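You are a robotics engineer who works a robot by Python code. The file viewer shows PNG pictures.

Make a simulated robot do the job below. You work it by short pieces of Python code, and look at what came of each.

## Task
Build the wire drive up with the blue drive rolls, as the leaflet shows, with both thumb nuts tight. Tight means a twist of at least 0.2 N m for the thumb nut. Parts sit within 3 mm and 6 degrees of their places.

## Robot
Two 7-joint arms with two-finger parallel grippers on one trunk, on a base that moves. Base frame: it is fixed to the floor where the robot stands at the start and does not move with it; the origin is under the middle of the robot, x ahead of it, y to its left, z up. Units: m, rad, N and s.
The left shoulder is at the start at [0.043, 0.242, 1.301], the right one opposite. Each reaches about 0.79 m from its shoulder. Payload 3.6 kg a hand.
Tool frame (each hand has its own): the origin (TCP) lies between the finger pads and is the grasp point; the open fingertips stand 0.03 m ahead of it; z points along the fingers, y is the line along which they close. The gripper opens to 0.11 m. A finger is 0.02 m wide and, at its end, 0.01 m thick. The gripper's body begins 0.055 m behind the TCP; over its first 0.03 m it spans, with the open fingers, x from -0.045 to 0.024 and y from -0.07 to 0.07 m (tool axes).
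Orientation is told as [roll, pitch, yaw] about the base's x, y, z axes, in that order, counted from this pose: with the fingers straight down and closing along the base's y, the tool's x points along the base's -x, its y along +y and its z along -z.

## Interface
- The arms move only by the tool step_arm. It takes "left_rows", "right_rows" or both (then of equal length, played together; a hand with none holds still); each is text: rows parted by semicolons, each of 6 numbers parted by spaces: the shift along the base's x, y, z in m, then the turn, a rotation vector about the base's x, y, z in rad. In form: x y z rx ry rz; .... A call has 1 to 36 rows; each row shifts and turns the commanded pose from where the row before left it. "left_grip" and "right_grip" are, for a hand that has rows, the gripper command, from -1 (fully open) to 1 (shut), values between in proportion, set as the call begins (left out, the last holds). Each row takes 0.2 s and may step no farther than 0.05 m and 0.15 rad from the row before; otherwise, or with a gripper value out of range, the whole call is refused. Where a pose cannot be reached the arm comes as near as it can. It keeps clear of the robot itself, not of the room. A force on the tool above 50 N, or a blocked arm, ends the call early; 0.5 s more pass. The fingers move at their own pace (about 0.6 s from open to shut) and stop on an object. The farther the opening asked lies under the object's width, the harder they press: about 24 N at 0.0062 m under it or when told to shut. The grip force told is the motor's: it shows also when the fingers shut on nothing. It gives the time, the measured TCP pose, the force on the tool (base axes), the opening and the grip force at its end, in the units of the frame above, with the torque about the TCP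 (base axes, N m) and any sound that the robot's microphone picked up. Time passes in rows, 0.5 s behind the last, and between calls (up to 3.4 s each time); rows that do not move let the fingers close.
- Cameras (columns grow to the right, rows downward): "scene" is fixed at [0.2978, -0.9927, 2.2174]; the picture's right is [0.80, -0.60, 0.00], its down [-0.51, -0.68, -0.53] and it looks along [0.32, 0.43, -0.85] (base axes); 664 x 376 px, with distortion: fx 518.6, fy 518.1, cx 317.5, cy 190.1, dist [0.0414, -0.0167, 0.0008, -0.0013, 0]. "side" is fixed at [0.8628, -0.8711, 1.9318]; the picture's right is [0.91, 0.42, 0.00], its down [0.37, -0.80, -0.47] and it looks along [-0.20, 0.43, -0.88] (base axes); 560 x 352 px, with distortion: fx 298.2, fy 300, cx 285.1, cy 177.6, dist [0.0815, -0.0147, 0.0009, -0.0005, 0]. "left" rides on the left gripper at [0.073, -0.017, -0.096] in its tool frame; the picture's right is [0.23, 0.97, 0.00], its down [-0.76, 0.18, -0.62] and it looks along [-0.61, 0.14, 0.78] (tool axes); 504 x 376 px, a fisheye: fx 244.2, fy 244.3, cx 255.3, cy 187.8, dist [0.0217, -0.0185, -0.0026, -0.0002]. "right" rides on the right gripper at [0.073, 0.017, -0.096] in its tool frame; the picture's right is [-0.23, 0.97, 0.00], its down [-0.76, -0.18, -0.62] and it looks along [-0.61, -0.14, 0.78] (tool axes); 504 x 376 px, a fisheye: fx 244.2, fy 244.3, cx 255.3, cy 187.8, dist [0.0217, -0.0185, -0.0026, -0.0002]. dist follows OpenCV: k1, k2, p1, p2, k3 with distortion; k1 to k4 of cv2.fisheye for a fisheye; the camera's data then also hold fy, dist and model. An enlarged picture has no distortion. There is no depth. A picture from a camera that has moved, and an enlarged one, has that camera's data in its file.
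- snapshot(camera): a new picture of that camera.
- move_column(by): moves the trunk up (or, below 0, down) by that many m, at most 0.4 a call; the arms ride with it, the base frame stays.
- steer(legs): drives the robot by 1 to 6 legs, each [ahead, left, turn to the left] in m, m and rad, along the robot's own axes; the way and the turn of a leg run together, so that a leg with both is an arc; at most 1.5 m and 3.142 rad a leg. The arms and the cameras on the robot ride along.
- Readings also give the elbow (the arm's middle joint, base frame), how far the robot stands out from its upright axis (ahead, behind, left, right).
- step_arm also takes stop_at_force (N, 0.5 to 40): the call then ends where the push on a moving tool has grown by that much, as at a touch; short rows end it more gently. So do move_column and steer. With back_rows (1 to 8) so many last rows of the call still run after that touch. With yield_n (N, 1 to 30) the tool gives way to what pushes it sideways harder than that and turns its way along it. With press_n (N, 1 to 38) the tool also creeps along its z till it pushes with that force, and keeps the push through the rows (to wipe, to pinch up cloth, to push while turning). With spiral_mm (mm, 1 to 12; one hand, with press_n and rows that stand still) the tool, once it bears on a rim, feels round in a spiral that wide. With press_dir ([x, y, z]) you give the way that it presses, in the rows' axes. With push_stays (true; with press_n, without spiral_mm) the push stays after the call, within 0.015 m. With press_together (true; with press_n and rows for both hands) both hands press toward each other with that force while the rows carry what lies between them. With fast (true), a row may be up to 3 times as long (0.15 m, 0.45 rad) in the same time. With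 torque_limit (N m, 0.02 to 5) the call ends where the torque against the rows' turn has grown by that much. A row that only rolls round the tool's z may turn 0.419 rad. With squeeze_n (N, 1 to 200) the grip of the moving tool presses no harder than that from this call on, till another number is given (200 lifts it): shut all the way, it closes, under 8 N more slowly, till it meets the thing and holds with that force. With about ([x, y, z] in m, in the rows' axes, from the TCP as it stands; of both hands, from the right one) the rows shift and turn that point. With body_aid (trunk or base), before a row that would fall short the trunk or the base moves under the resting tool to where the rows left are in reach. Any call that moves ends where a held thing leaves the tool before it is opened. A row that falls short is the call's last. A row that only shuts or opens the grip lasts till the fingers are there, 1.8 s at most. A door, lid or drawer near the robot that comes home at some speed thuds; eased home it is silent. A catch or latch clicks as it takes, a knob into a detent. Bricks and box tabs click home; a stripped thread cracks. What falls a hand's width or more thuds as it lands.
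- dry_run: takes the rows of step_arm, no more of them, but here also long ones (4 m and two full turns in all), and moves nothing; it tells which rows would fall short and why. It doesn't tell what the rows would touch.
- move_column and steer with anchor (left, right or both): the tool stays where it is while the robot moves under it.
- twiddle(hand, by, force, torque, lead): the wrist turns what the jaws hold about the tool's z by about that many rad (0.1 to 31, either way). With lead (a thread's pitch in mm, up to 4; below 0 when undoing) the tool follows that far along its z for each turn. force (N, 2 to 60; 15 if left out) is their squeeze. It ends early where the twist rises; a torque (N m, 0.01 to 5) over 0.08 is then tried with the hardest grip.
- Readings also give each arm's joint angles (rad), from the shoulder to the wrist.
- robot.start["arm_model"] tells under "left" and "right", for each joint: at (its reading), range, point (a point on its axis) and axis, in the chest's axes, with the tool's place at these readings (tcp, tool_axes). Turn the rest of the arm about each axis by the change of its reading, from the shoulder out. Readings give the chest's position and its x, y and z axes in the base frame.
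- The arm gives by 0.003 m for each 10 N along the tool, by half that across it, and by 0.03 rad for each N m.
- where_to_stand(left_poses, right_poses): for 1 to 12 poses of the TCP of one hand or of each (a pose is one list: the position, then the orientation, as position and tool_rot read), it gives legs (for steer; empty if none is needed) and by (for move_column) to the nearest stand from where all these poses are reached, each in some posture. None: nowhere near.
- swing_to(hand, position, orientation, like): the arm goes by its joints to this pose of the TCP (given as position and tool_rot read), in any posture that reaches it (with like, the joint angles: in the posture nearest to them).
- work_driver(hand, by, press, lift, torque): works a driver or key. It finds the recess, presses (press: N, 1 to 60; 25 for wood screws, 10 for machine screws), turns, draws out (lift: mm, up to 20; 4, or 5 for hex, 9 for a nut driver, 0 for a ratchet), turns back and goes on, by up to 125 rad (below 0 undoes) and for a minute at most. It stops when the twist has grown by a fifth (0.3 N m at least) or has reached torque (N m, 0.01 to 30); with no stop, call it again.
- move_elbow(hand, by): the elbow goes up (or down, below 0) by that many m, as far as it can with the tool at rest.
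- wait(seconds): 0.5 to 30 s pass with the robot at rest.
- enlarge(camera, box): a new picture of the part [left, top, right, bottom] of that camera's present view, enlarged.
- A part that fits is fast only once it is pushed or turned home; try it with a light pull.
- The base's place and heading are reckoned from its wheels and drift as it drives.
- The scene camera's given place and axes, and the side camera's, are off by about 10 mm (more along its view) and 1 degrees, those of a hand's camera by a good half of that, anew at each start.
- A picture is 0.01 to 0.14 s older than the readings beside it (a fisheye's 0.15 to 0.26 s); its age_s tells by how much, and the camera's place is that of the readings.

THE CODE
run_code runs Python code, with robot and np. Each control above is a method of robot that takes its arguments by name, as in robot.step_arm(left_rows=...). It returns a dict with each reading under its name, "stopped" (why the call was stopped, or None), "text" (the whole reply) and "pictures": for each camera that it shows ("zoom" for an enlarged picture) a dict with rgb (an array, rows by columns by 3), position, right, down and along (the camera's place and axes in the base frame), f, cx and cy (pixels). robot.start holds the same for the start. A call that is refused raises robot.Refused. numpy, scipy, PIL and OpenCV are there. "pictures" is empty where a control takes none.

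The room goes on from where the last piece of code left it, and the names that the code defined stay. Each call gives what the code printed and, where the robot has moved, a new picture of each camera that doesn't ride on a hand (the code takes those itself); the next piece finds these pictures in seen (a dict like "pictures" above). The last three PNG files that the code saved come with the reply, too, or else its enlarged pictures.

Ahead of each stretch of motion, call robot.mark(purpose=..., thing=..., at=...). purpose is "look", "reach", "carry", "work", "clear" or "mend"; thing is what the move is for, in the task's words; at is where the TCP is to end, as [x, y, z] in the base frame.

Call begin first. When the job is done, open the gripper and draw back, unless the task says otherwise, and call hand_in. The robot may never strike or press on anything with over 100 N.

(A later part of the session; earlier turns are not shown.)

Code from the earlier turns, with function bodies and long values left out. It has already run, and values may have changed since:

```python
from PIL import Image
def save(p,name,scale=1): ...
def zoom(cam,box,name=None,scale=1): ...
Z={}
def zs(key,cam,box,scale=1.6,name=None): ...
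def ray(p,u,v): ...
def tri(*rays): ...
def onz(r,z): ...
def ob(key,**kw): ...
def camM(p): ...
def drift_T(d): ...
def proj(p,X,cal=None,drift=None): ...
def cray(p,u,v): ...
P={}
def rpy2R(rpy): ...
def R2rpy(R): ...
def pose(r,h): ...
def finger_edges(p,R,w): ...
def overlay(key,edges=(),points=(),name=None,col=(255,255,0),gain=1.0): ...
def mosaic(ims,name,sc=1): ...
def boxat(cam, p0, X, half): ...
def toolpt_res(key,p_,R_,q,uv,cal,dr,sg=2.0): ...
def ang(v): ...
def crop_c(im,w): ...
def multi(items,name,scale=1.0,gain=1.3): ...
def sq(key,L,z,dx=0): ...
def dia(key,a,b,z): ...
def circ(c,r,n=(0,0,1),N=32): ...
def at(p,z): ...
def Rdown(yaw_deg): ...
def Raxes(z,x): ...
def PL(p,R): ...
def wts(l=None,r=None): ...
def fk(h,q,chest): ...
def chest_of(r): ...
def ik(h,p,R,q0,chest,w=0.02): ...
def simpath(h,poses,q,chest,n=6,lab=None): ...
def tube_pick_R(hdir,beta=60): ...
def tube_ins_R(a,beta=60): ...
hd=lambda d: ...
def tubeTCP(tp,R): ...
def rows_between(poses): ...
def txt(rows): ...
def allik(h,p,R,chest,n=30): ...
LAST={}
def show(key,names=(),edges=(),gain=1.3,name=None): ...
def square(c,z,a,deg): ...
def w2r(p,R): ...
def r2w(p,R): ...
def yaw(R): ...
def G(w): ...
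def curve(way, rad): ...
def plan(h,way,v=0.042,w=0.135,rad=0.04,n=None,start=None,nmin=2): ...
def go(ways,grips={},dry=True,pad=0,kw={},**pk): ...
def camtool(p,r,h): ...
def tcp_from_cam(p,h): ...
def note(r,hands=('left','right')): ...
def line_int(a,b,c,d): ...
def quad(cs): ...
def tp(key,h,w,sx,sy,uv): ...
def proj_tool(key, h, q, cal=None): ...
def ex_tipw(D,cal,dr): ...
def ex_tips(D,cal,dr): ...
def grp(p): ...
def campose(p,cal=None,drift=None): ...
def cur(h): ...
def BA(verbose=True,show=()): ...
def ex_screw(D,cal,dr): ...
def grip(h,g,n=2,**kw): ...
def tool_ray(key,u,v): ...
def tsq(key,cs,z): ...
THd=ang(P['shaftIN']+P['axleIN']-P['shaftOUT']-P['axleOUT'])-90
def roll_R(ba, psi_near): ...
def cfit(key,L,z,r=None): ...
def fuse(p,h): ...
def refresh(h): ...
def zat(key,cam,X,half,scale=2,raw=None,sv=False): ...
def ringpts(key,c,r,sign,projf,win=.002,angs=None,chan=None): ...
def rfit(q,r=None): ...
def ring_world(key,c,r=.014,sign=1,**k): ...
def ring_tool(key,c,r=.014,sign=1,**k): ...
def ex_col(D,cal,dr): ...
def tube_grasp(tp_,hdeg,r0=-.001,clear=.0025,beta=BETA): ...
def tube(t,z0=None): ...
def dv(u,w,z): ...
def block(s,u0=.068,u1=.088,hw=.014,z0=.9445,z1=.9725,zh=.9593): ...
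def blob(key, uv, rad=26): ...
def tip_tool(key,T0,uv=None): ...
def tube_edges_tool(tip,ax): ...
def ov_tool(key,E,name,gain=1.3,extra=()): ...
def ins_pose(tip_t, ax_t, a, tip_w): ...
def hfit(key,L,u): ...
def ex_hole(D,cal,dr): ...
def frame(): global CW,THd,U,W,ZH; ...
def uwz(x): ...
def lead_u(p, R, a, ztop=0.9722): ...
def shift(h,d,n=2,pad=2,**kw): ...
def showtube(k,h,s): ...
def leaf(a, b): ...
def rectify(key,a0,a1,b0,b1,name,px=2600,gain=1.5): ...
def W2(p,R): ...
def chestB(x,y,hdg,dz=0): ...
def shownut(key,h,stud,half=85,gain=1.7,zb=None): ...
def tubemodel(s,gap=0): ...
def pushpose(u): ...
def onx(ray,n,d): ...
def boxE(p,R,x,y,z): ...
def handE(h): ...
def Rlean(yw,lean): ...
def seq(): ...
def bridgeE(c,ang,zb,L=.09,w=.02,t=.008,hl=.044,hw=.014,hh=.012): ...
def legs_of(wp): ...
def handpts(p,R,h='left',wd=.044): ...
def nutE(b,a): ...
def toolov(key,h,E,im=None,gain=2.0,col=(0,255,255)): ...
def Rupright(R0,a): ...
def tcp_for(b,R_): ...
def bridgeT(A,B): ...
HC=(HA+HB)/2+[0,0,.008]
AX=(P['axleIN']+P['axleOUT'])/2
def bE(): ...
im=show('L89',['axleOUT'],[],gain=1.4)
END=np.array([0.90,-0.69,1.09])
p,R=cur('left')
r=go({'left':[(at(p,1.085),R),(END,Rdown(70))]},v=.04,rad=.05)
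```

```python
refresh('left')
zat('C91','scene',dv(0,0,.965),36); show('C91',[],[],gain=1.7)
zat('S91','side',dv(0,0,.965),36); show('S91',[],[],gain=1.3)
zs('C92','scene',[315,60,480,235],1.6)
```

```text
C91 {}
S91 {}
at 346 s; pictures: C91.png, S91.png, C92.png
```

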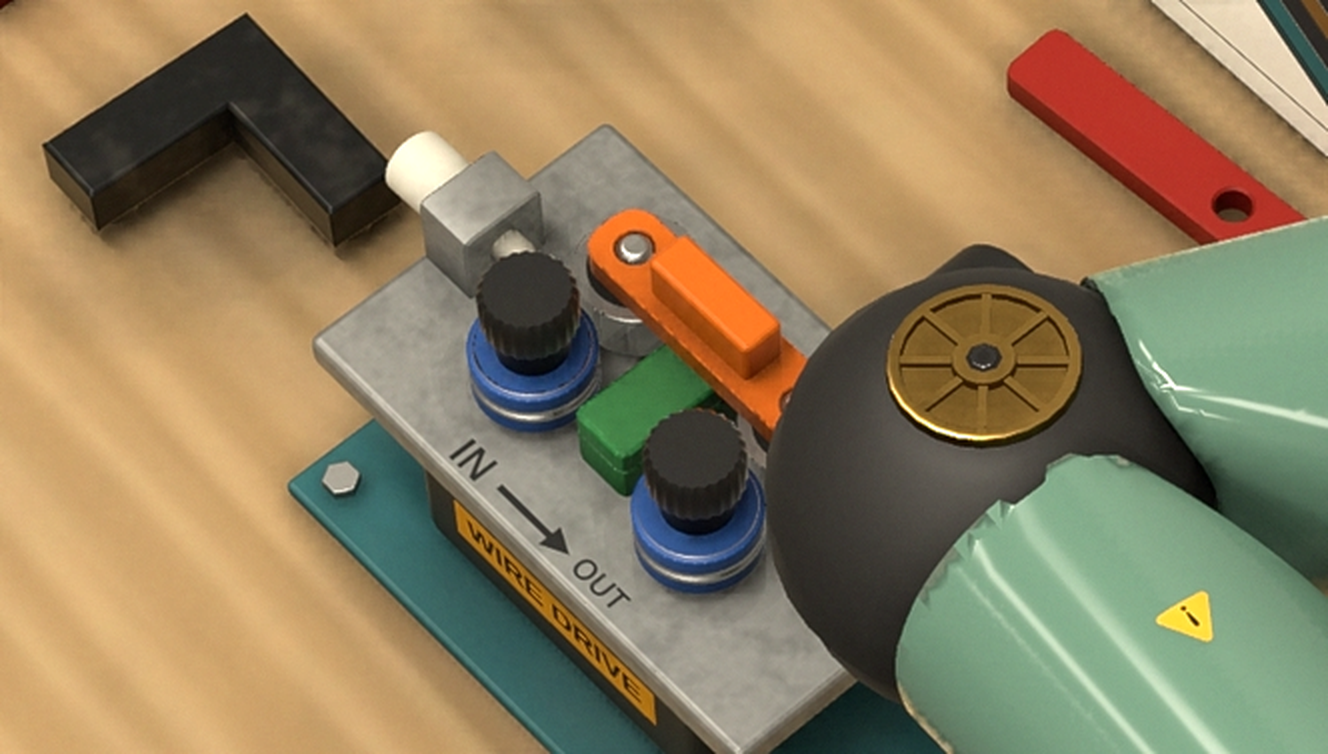

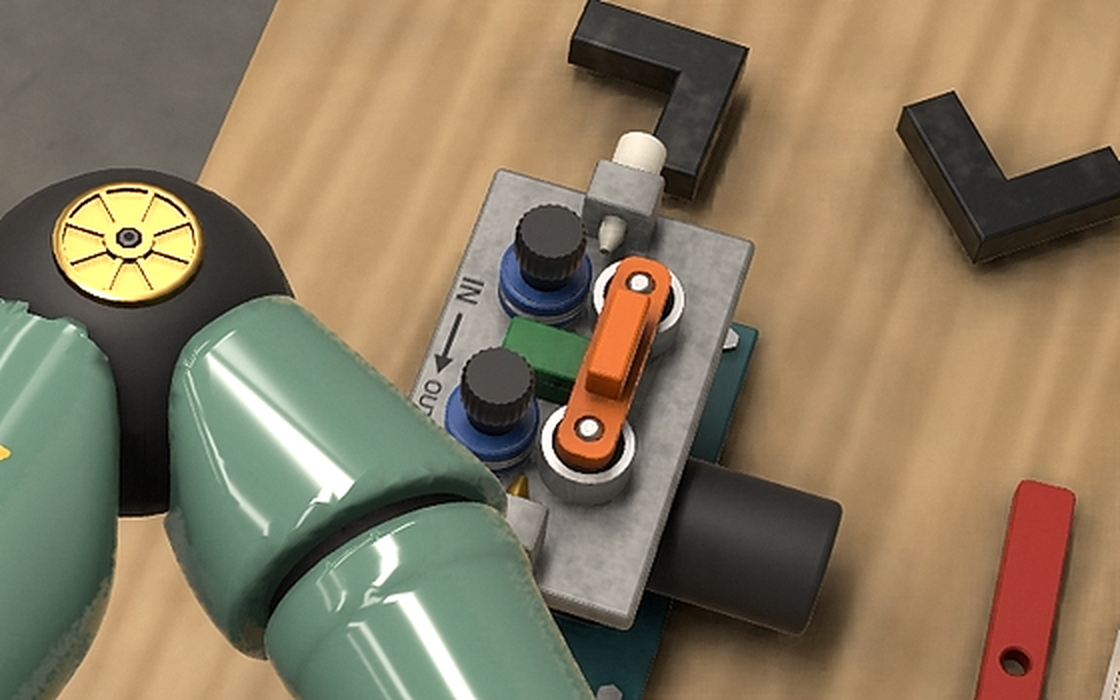

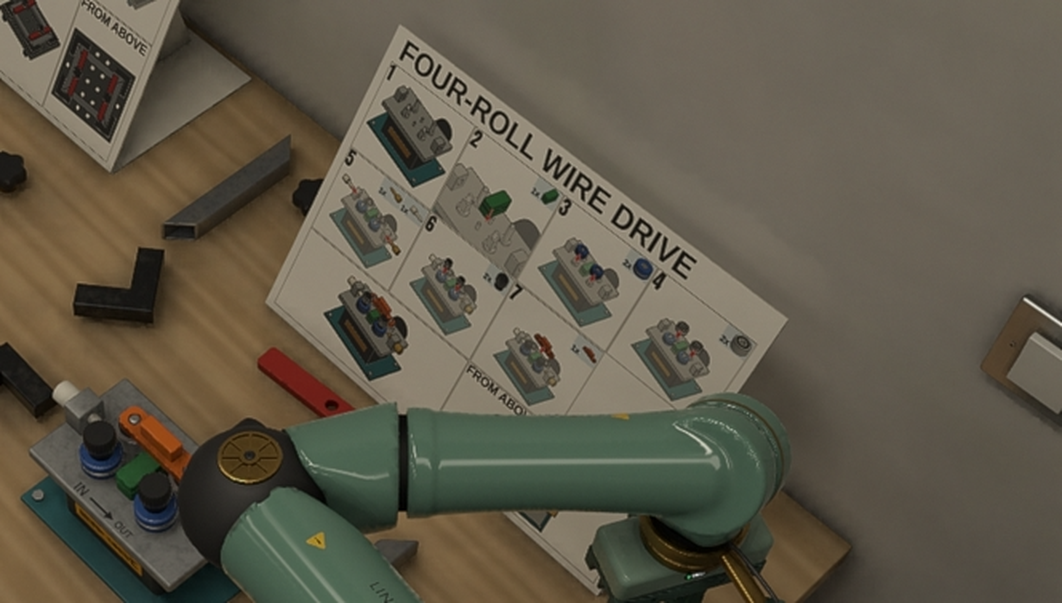

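```python
zat('L92','left',dv(.02,0,.965),42); show('L92',[],tubemodel(1,.0015),gain=1.6)
zat('S92','side',dv(-.06,0,.965),13); show('S92',[],tubemodel(-1,.0015)+circ(at(P['axleIN'],.9755),.006),gain=1.3)
zat('L93','left',np.array([1.02,-.42,.93]),45); show('L93',[],[],gain=1.3)
print(uwz(campose(Z['L92'])[0]))
```

```text
L92 {}
S92 {}
L93 {}
[0.4665 0.1265 1.1808]
at 346 s; pictures: L92.png, S92.png, L93.png
```

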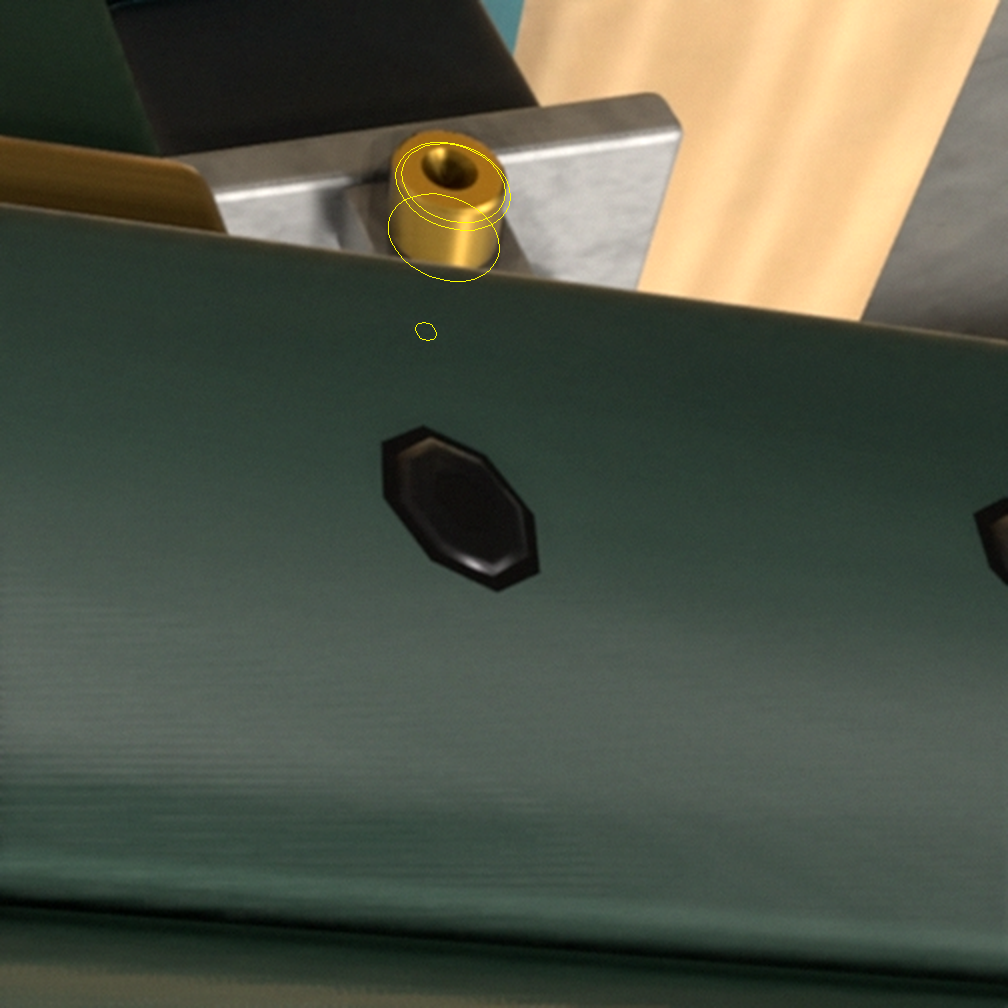

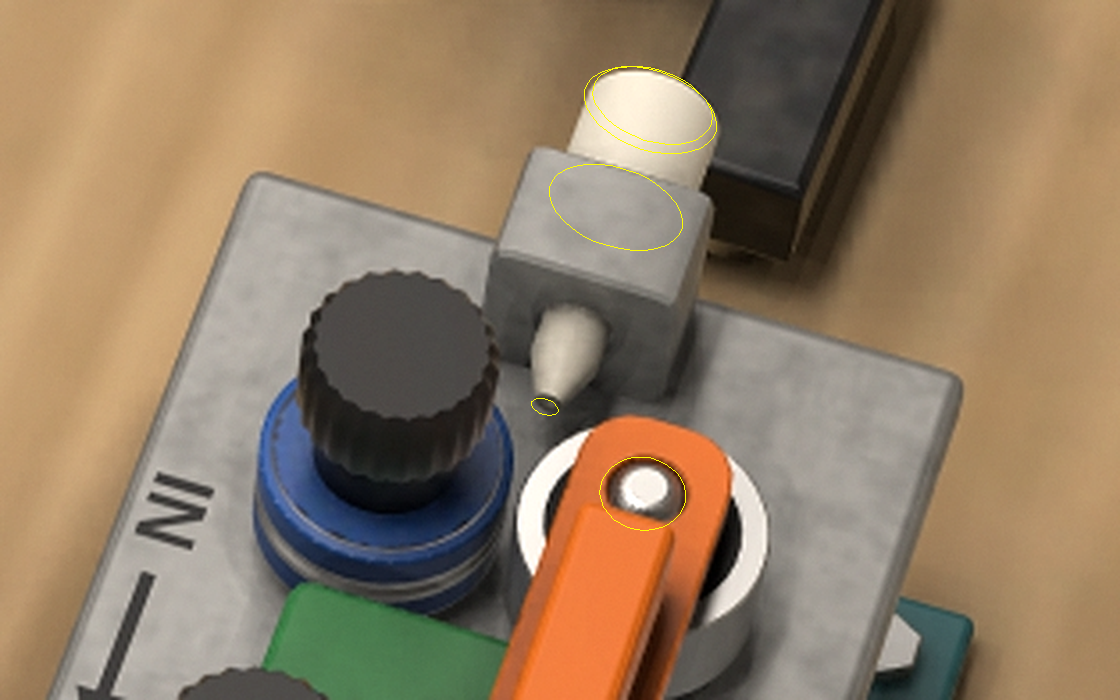

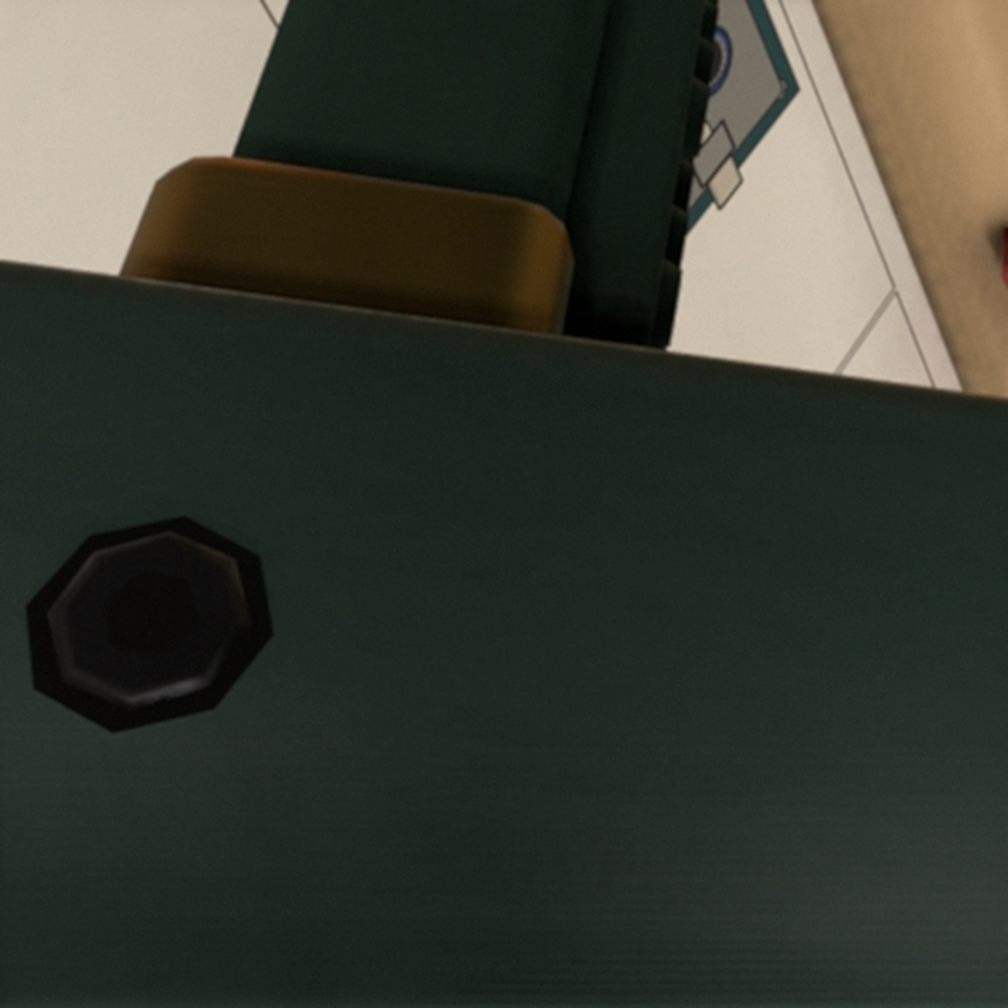

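```python
zat('S93','side',dv(.05,0,.962),10); show('S93',[],tubemodel(1,.0015)+circ(at(P['axleOUT'],.9755),.006),gain=1.3)
a=np.asarray(robot.start['pictures']['side']['rgb']); b=np.asarray(robot.snapshot(camera='side')['pictures']['side']['rgb'])
o=np.concatenate([a[10:345,215:480],b[10:345,215:480]],1); Image.fromarray(o).resize((o.shape[1]*3,o.shape[0]*3),Image.LANCZOS).save('cmp.png')
print(LAST['left_grip_width'],LAST['right_grip_width'])
```

```text
S93 {}
0.0299 0.0408
at 346 s; pictures: S93.png, cmp.png
```

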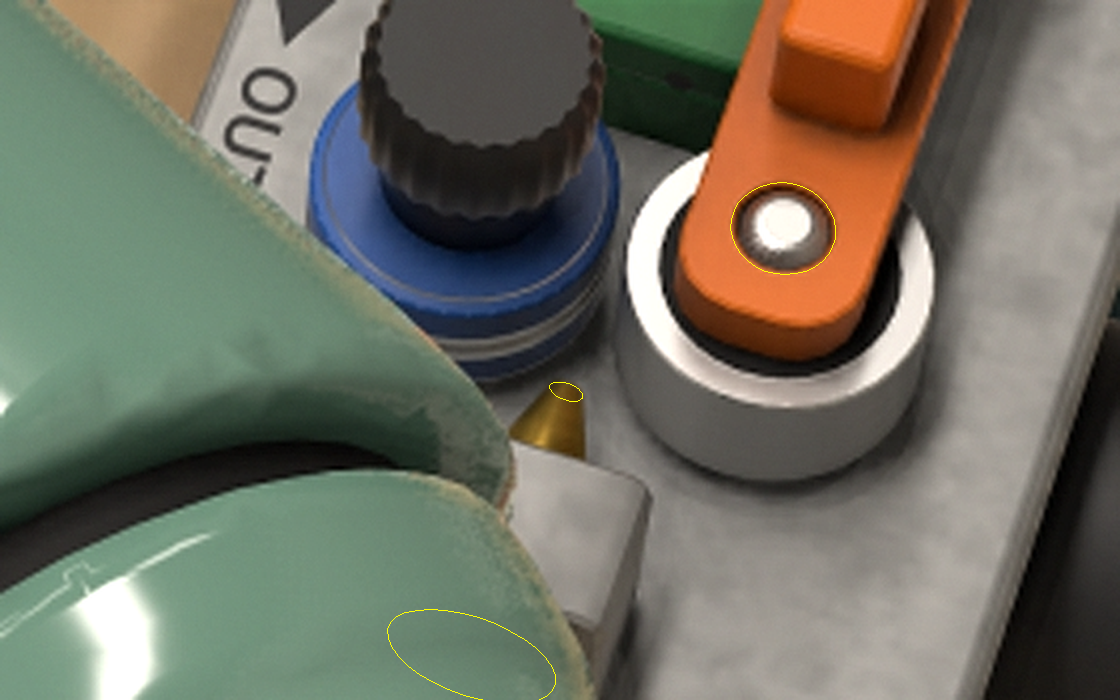

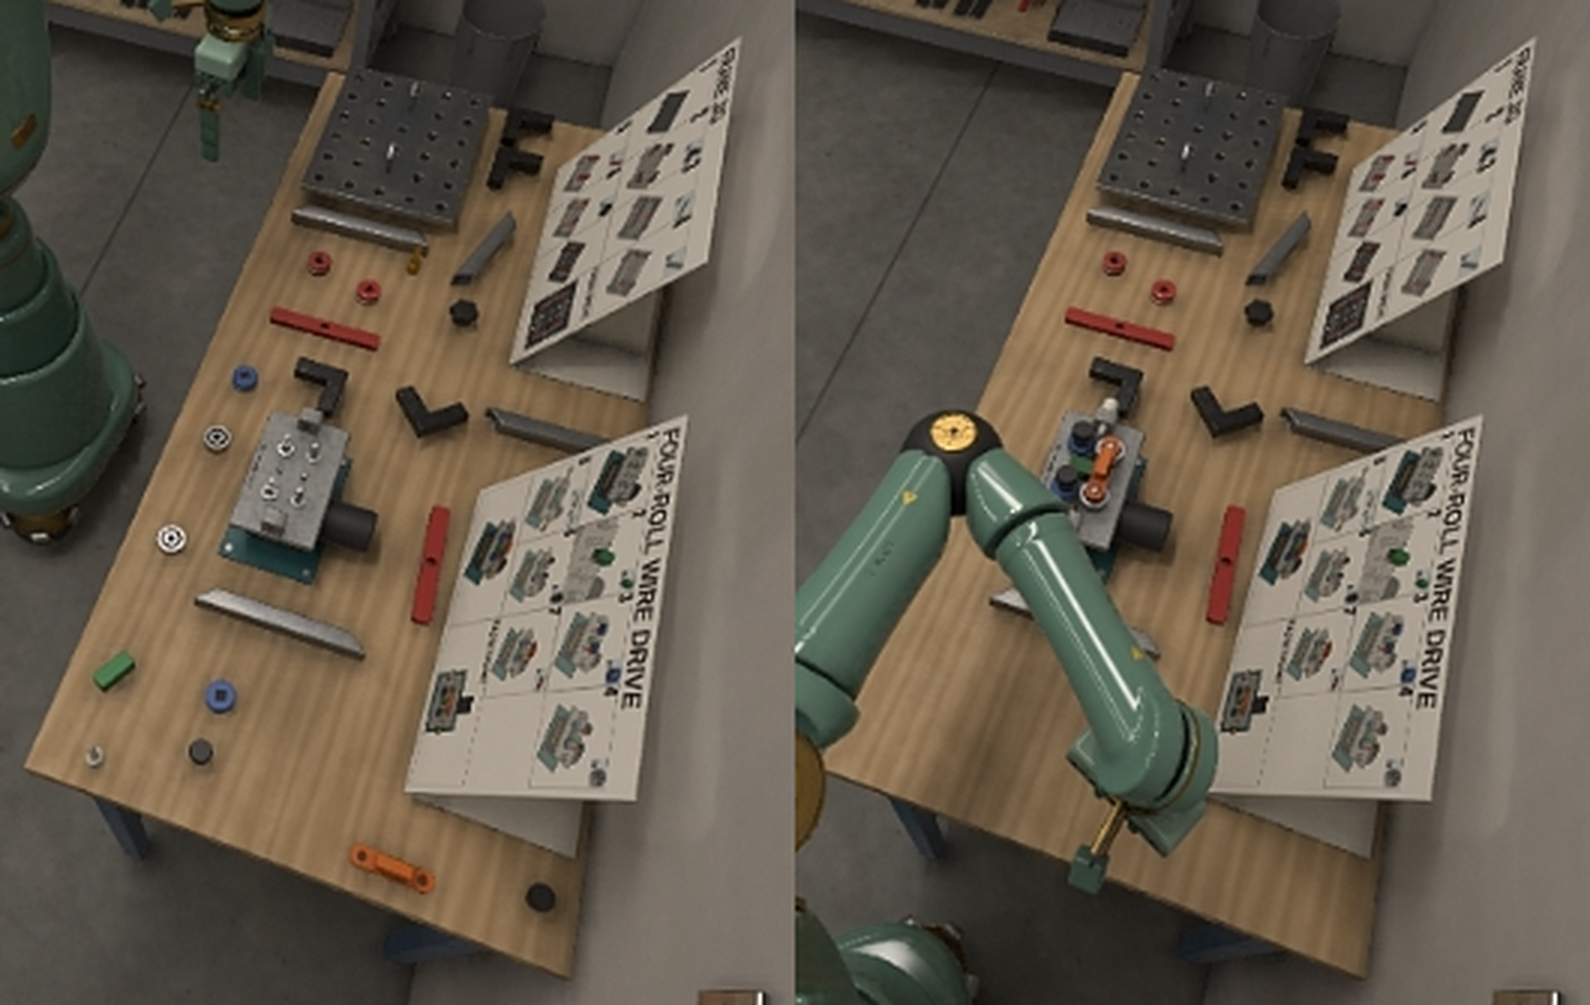

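Request:
hand_in()

```text
Handed in.
```

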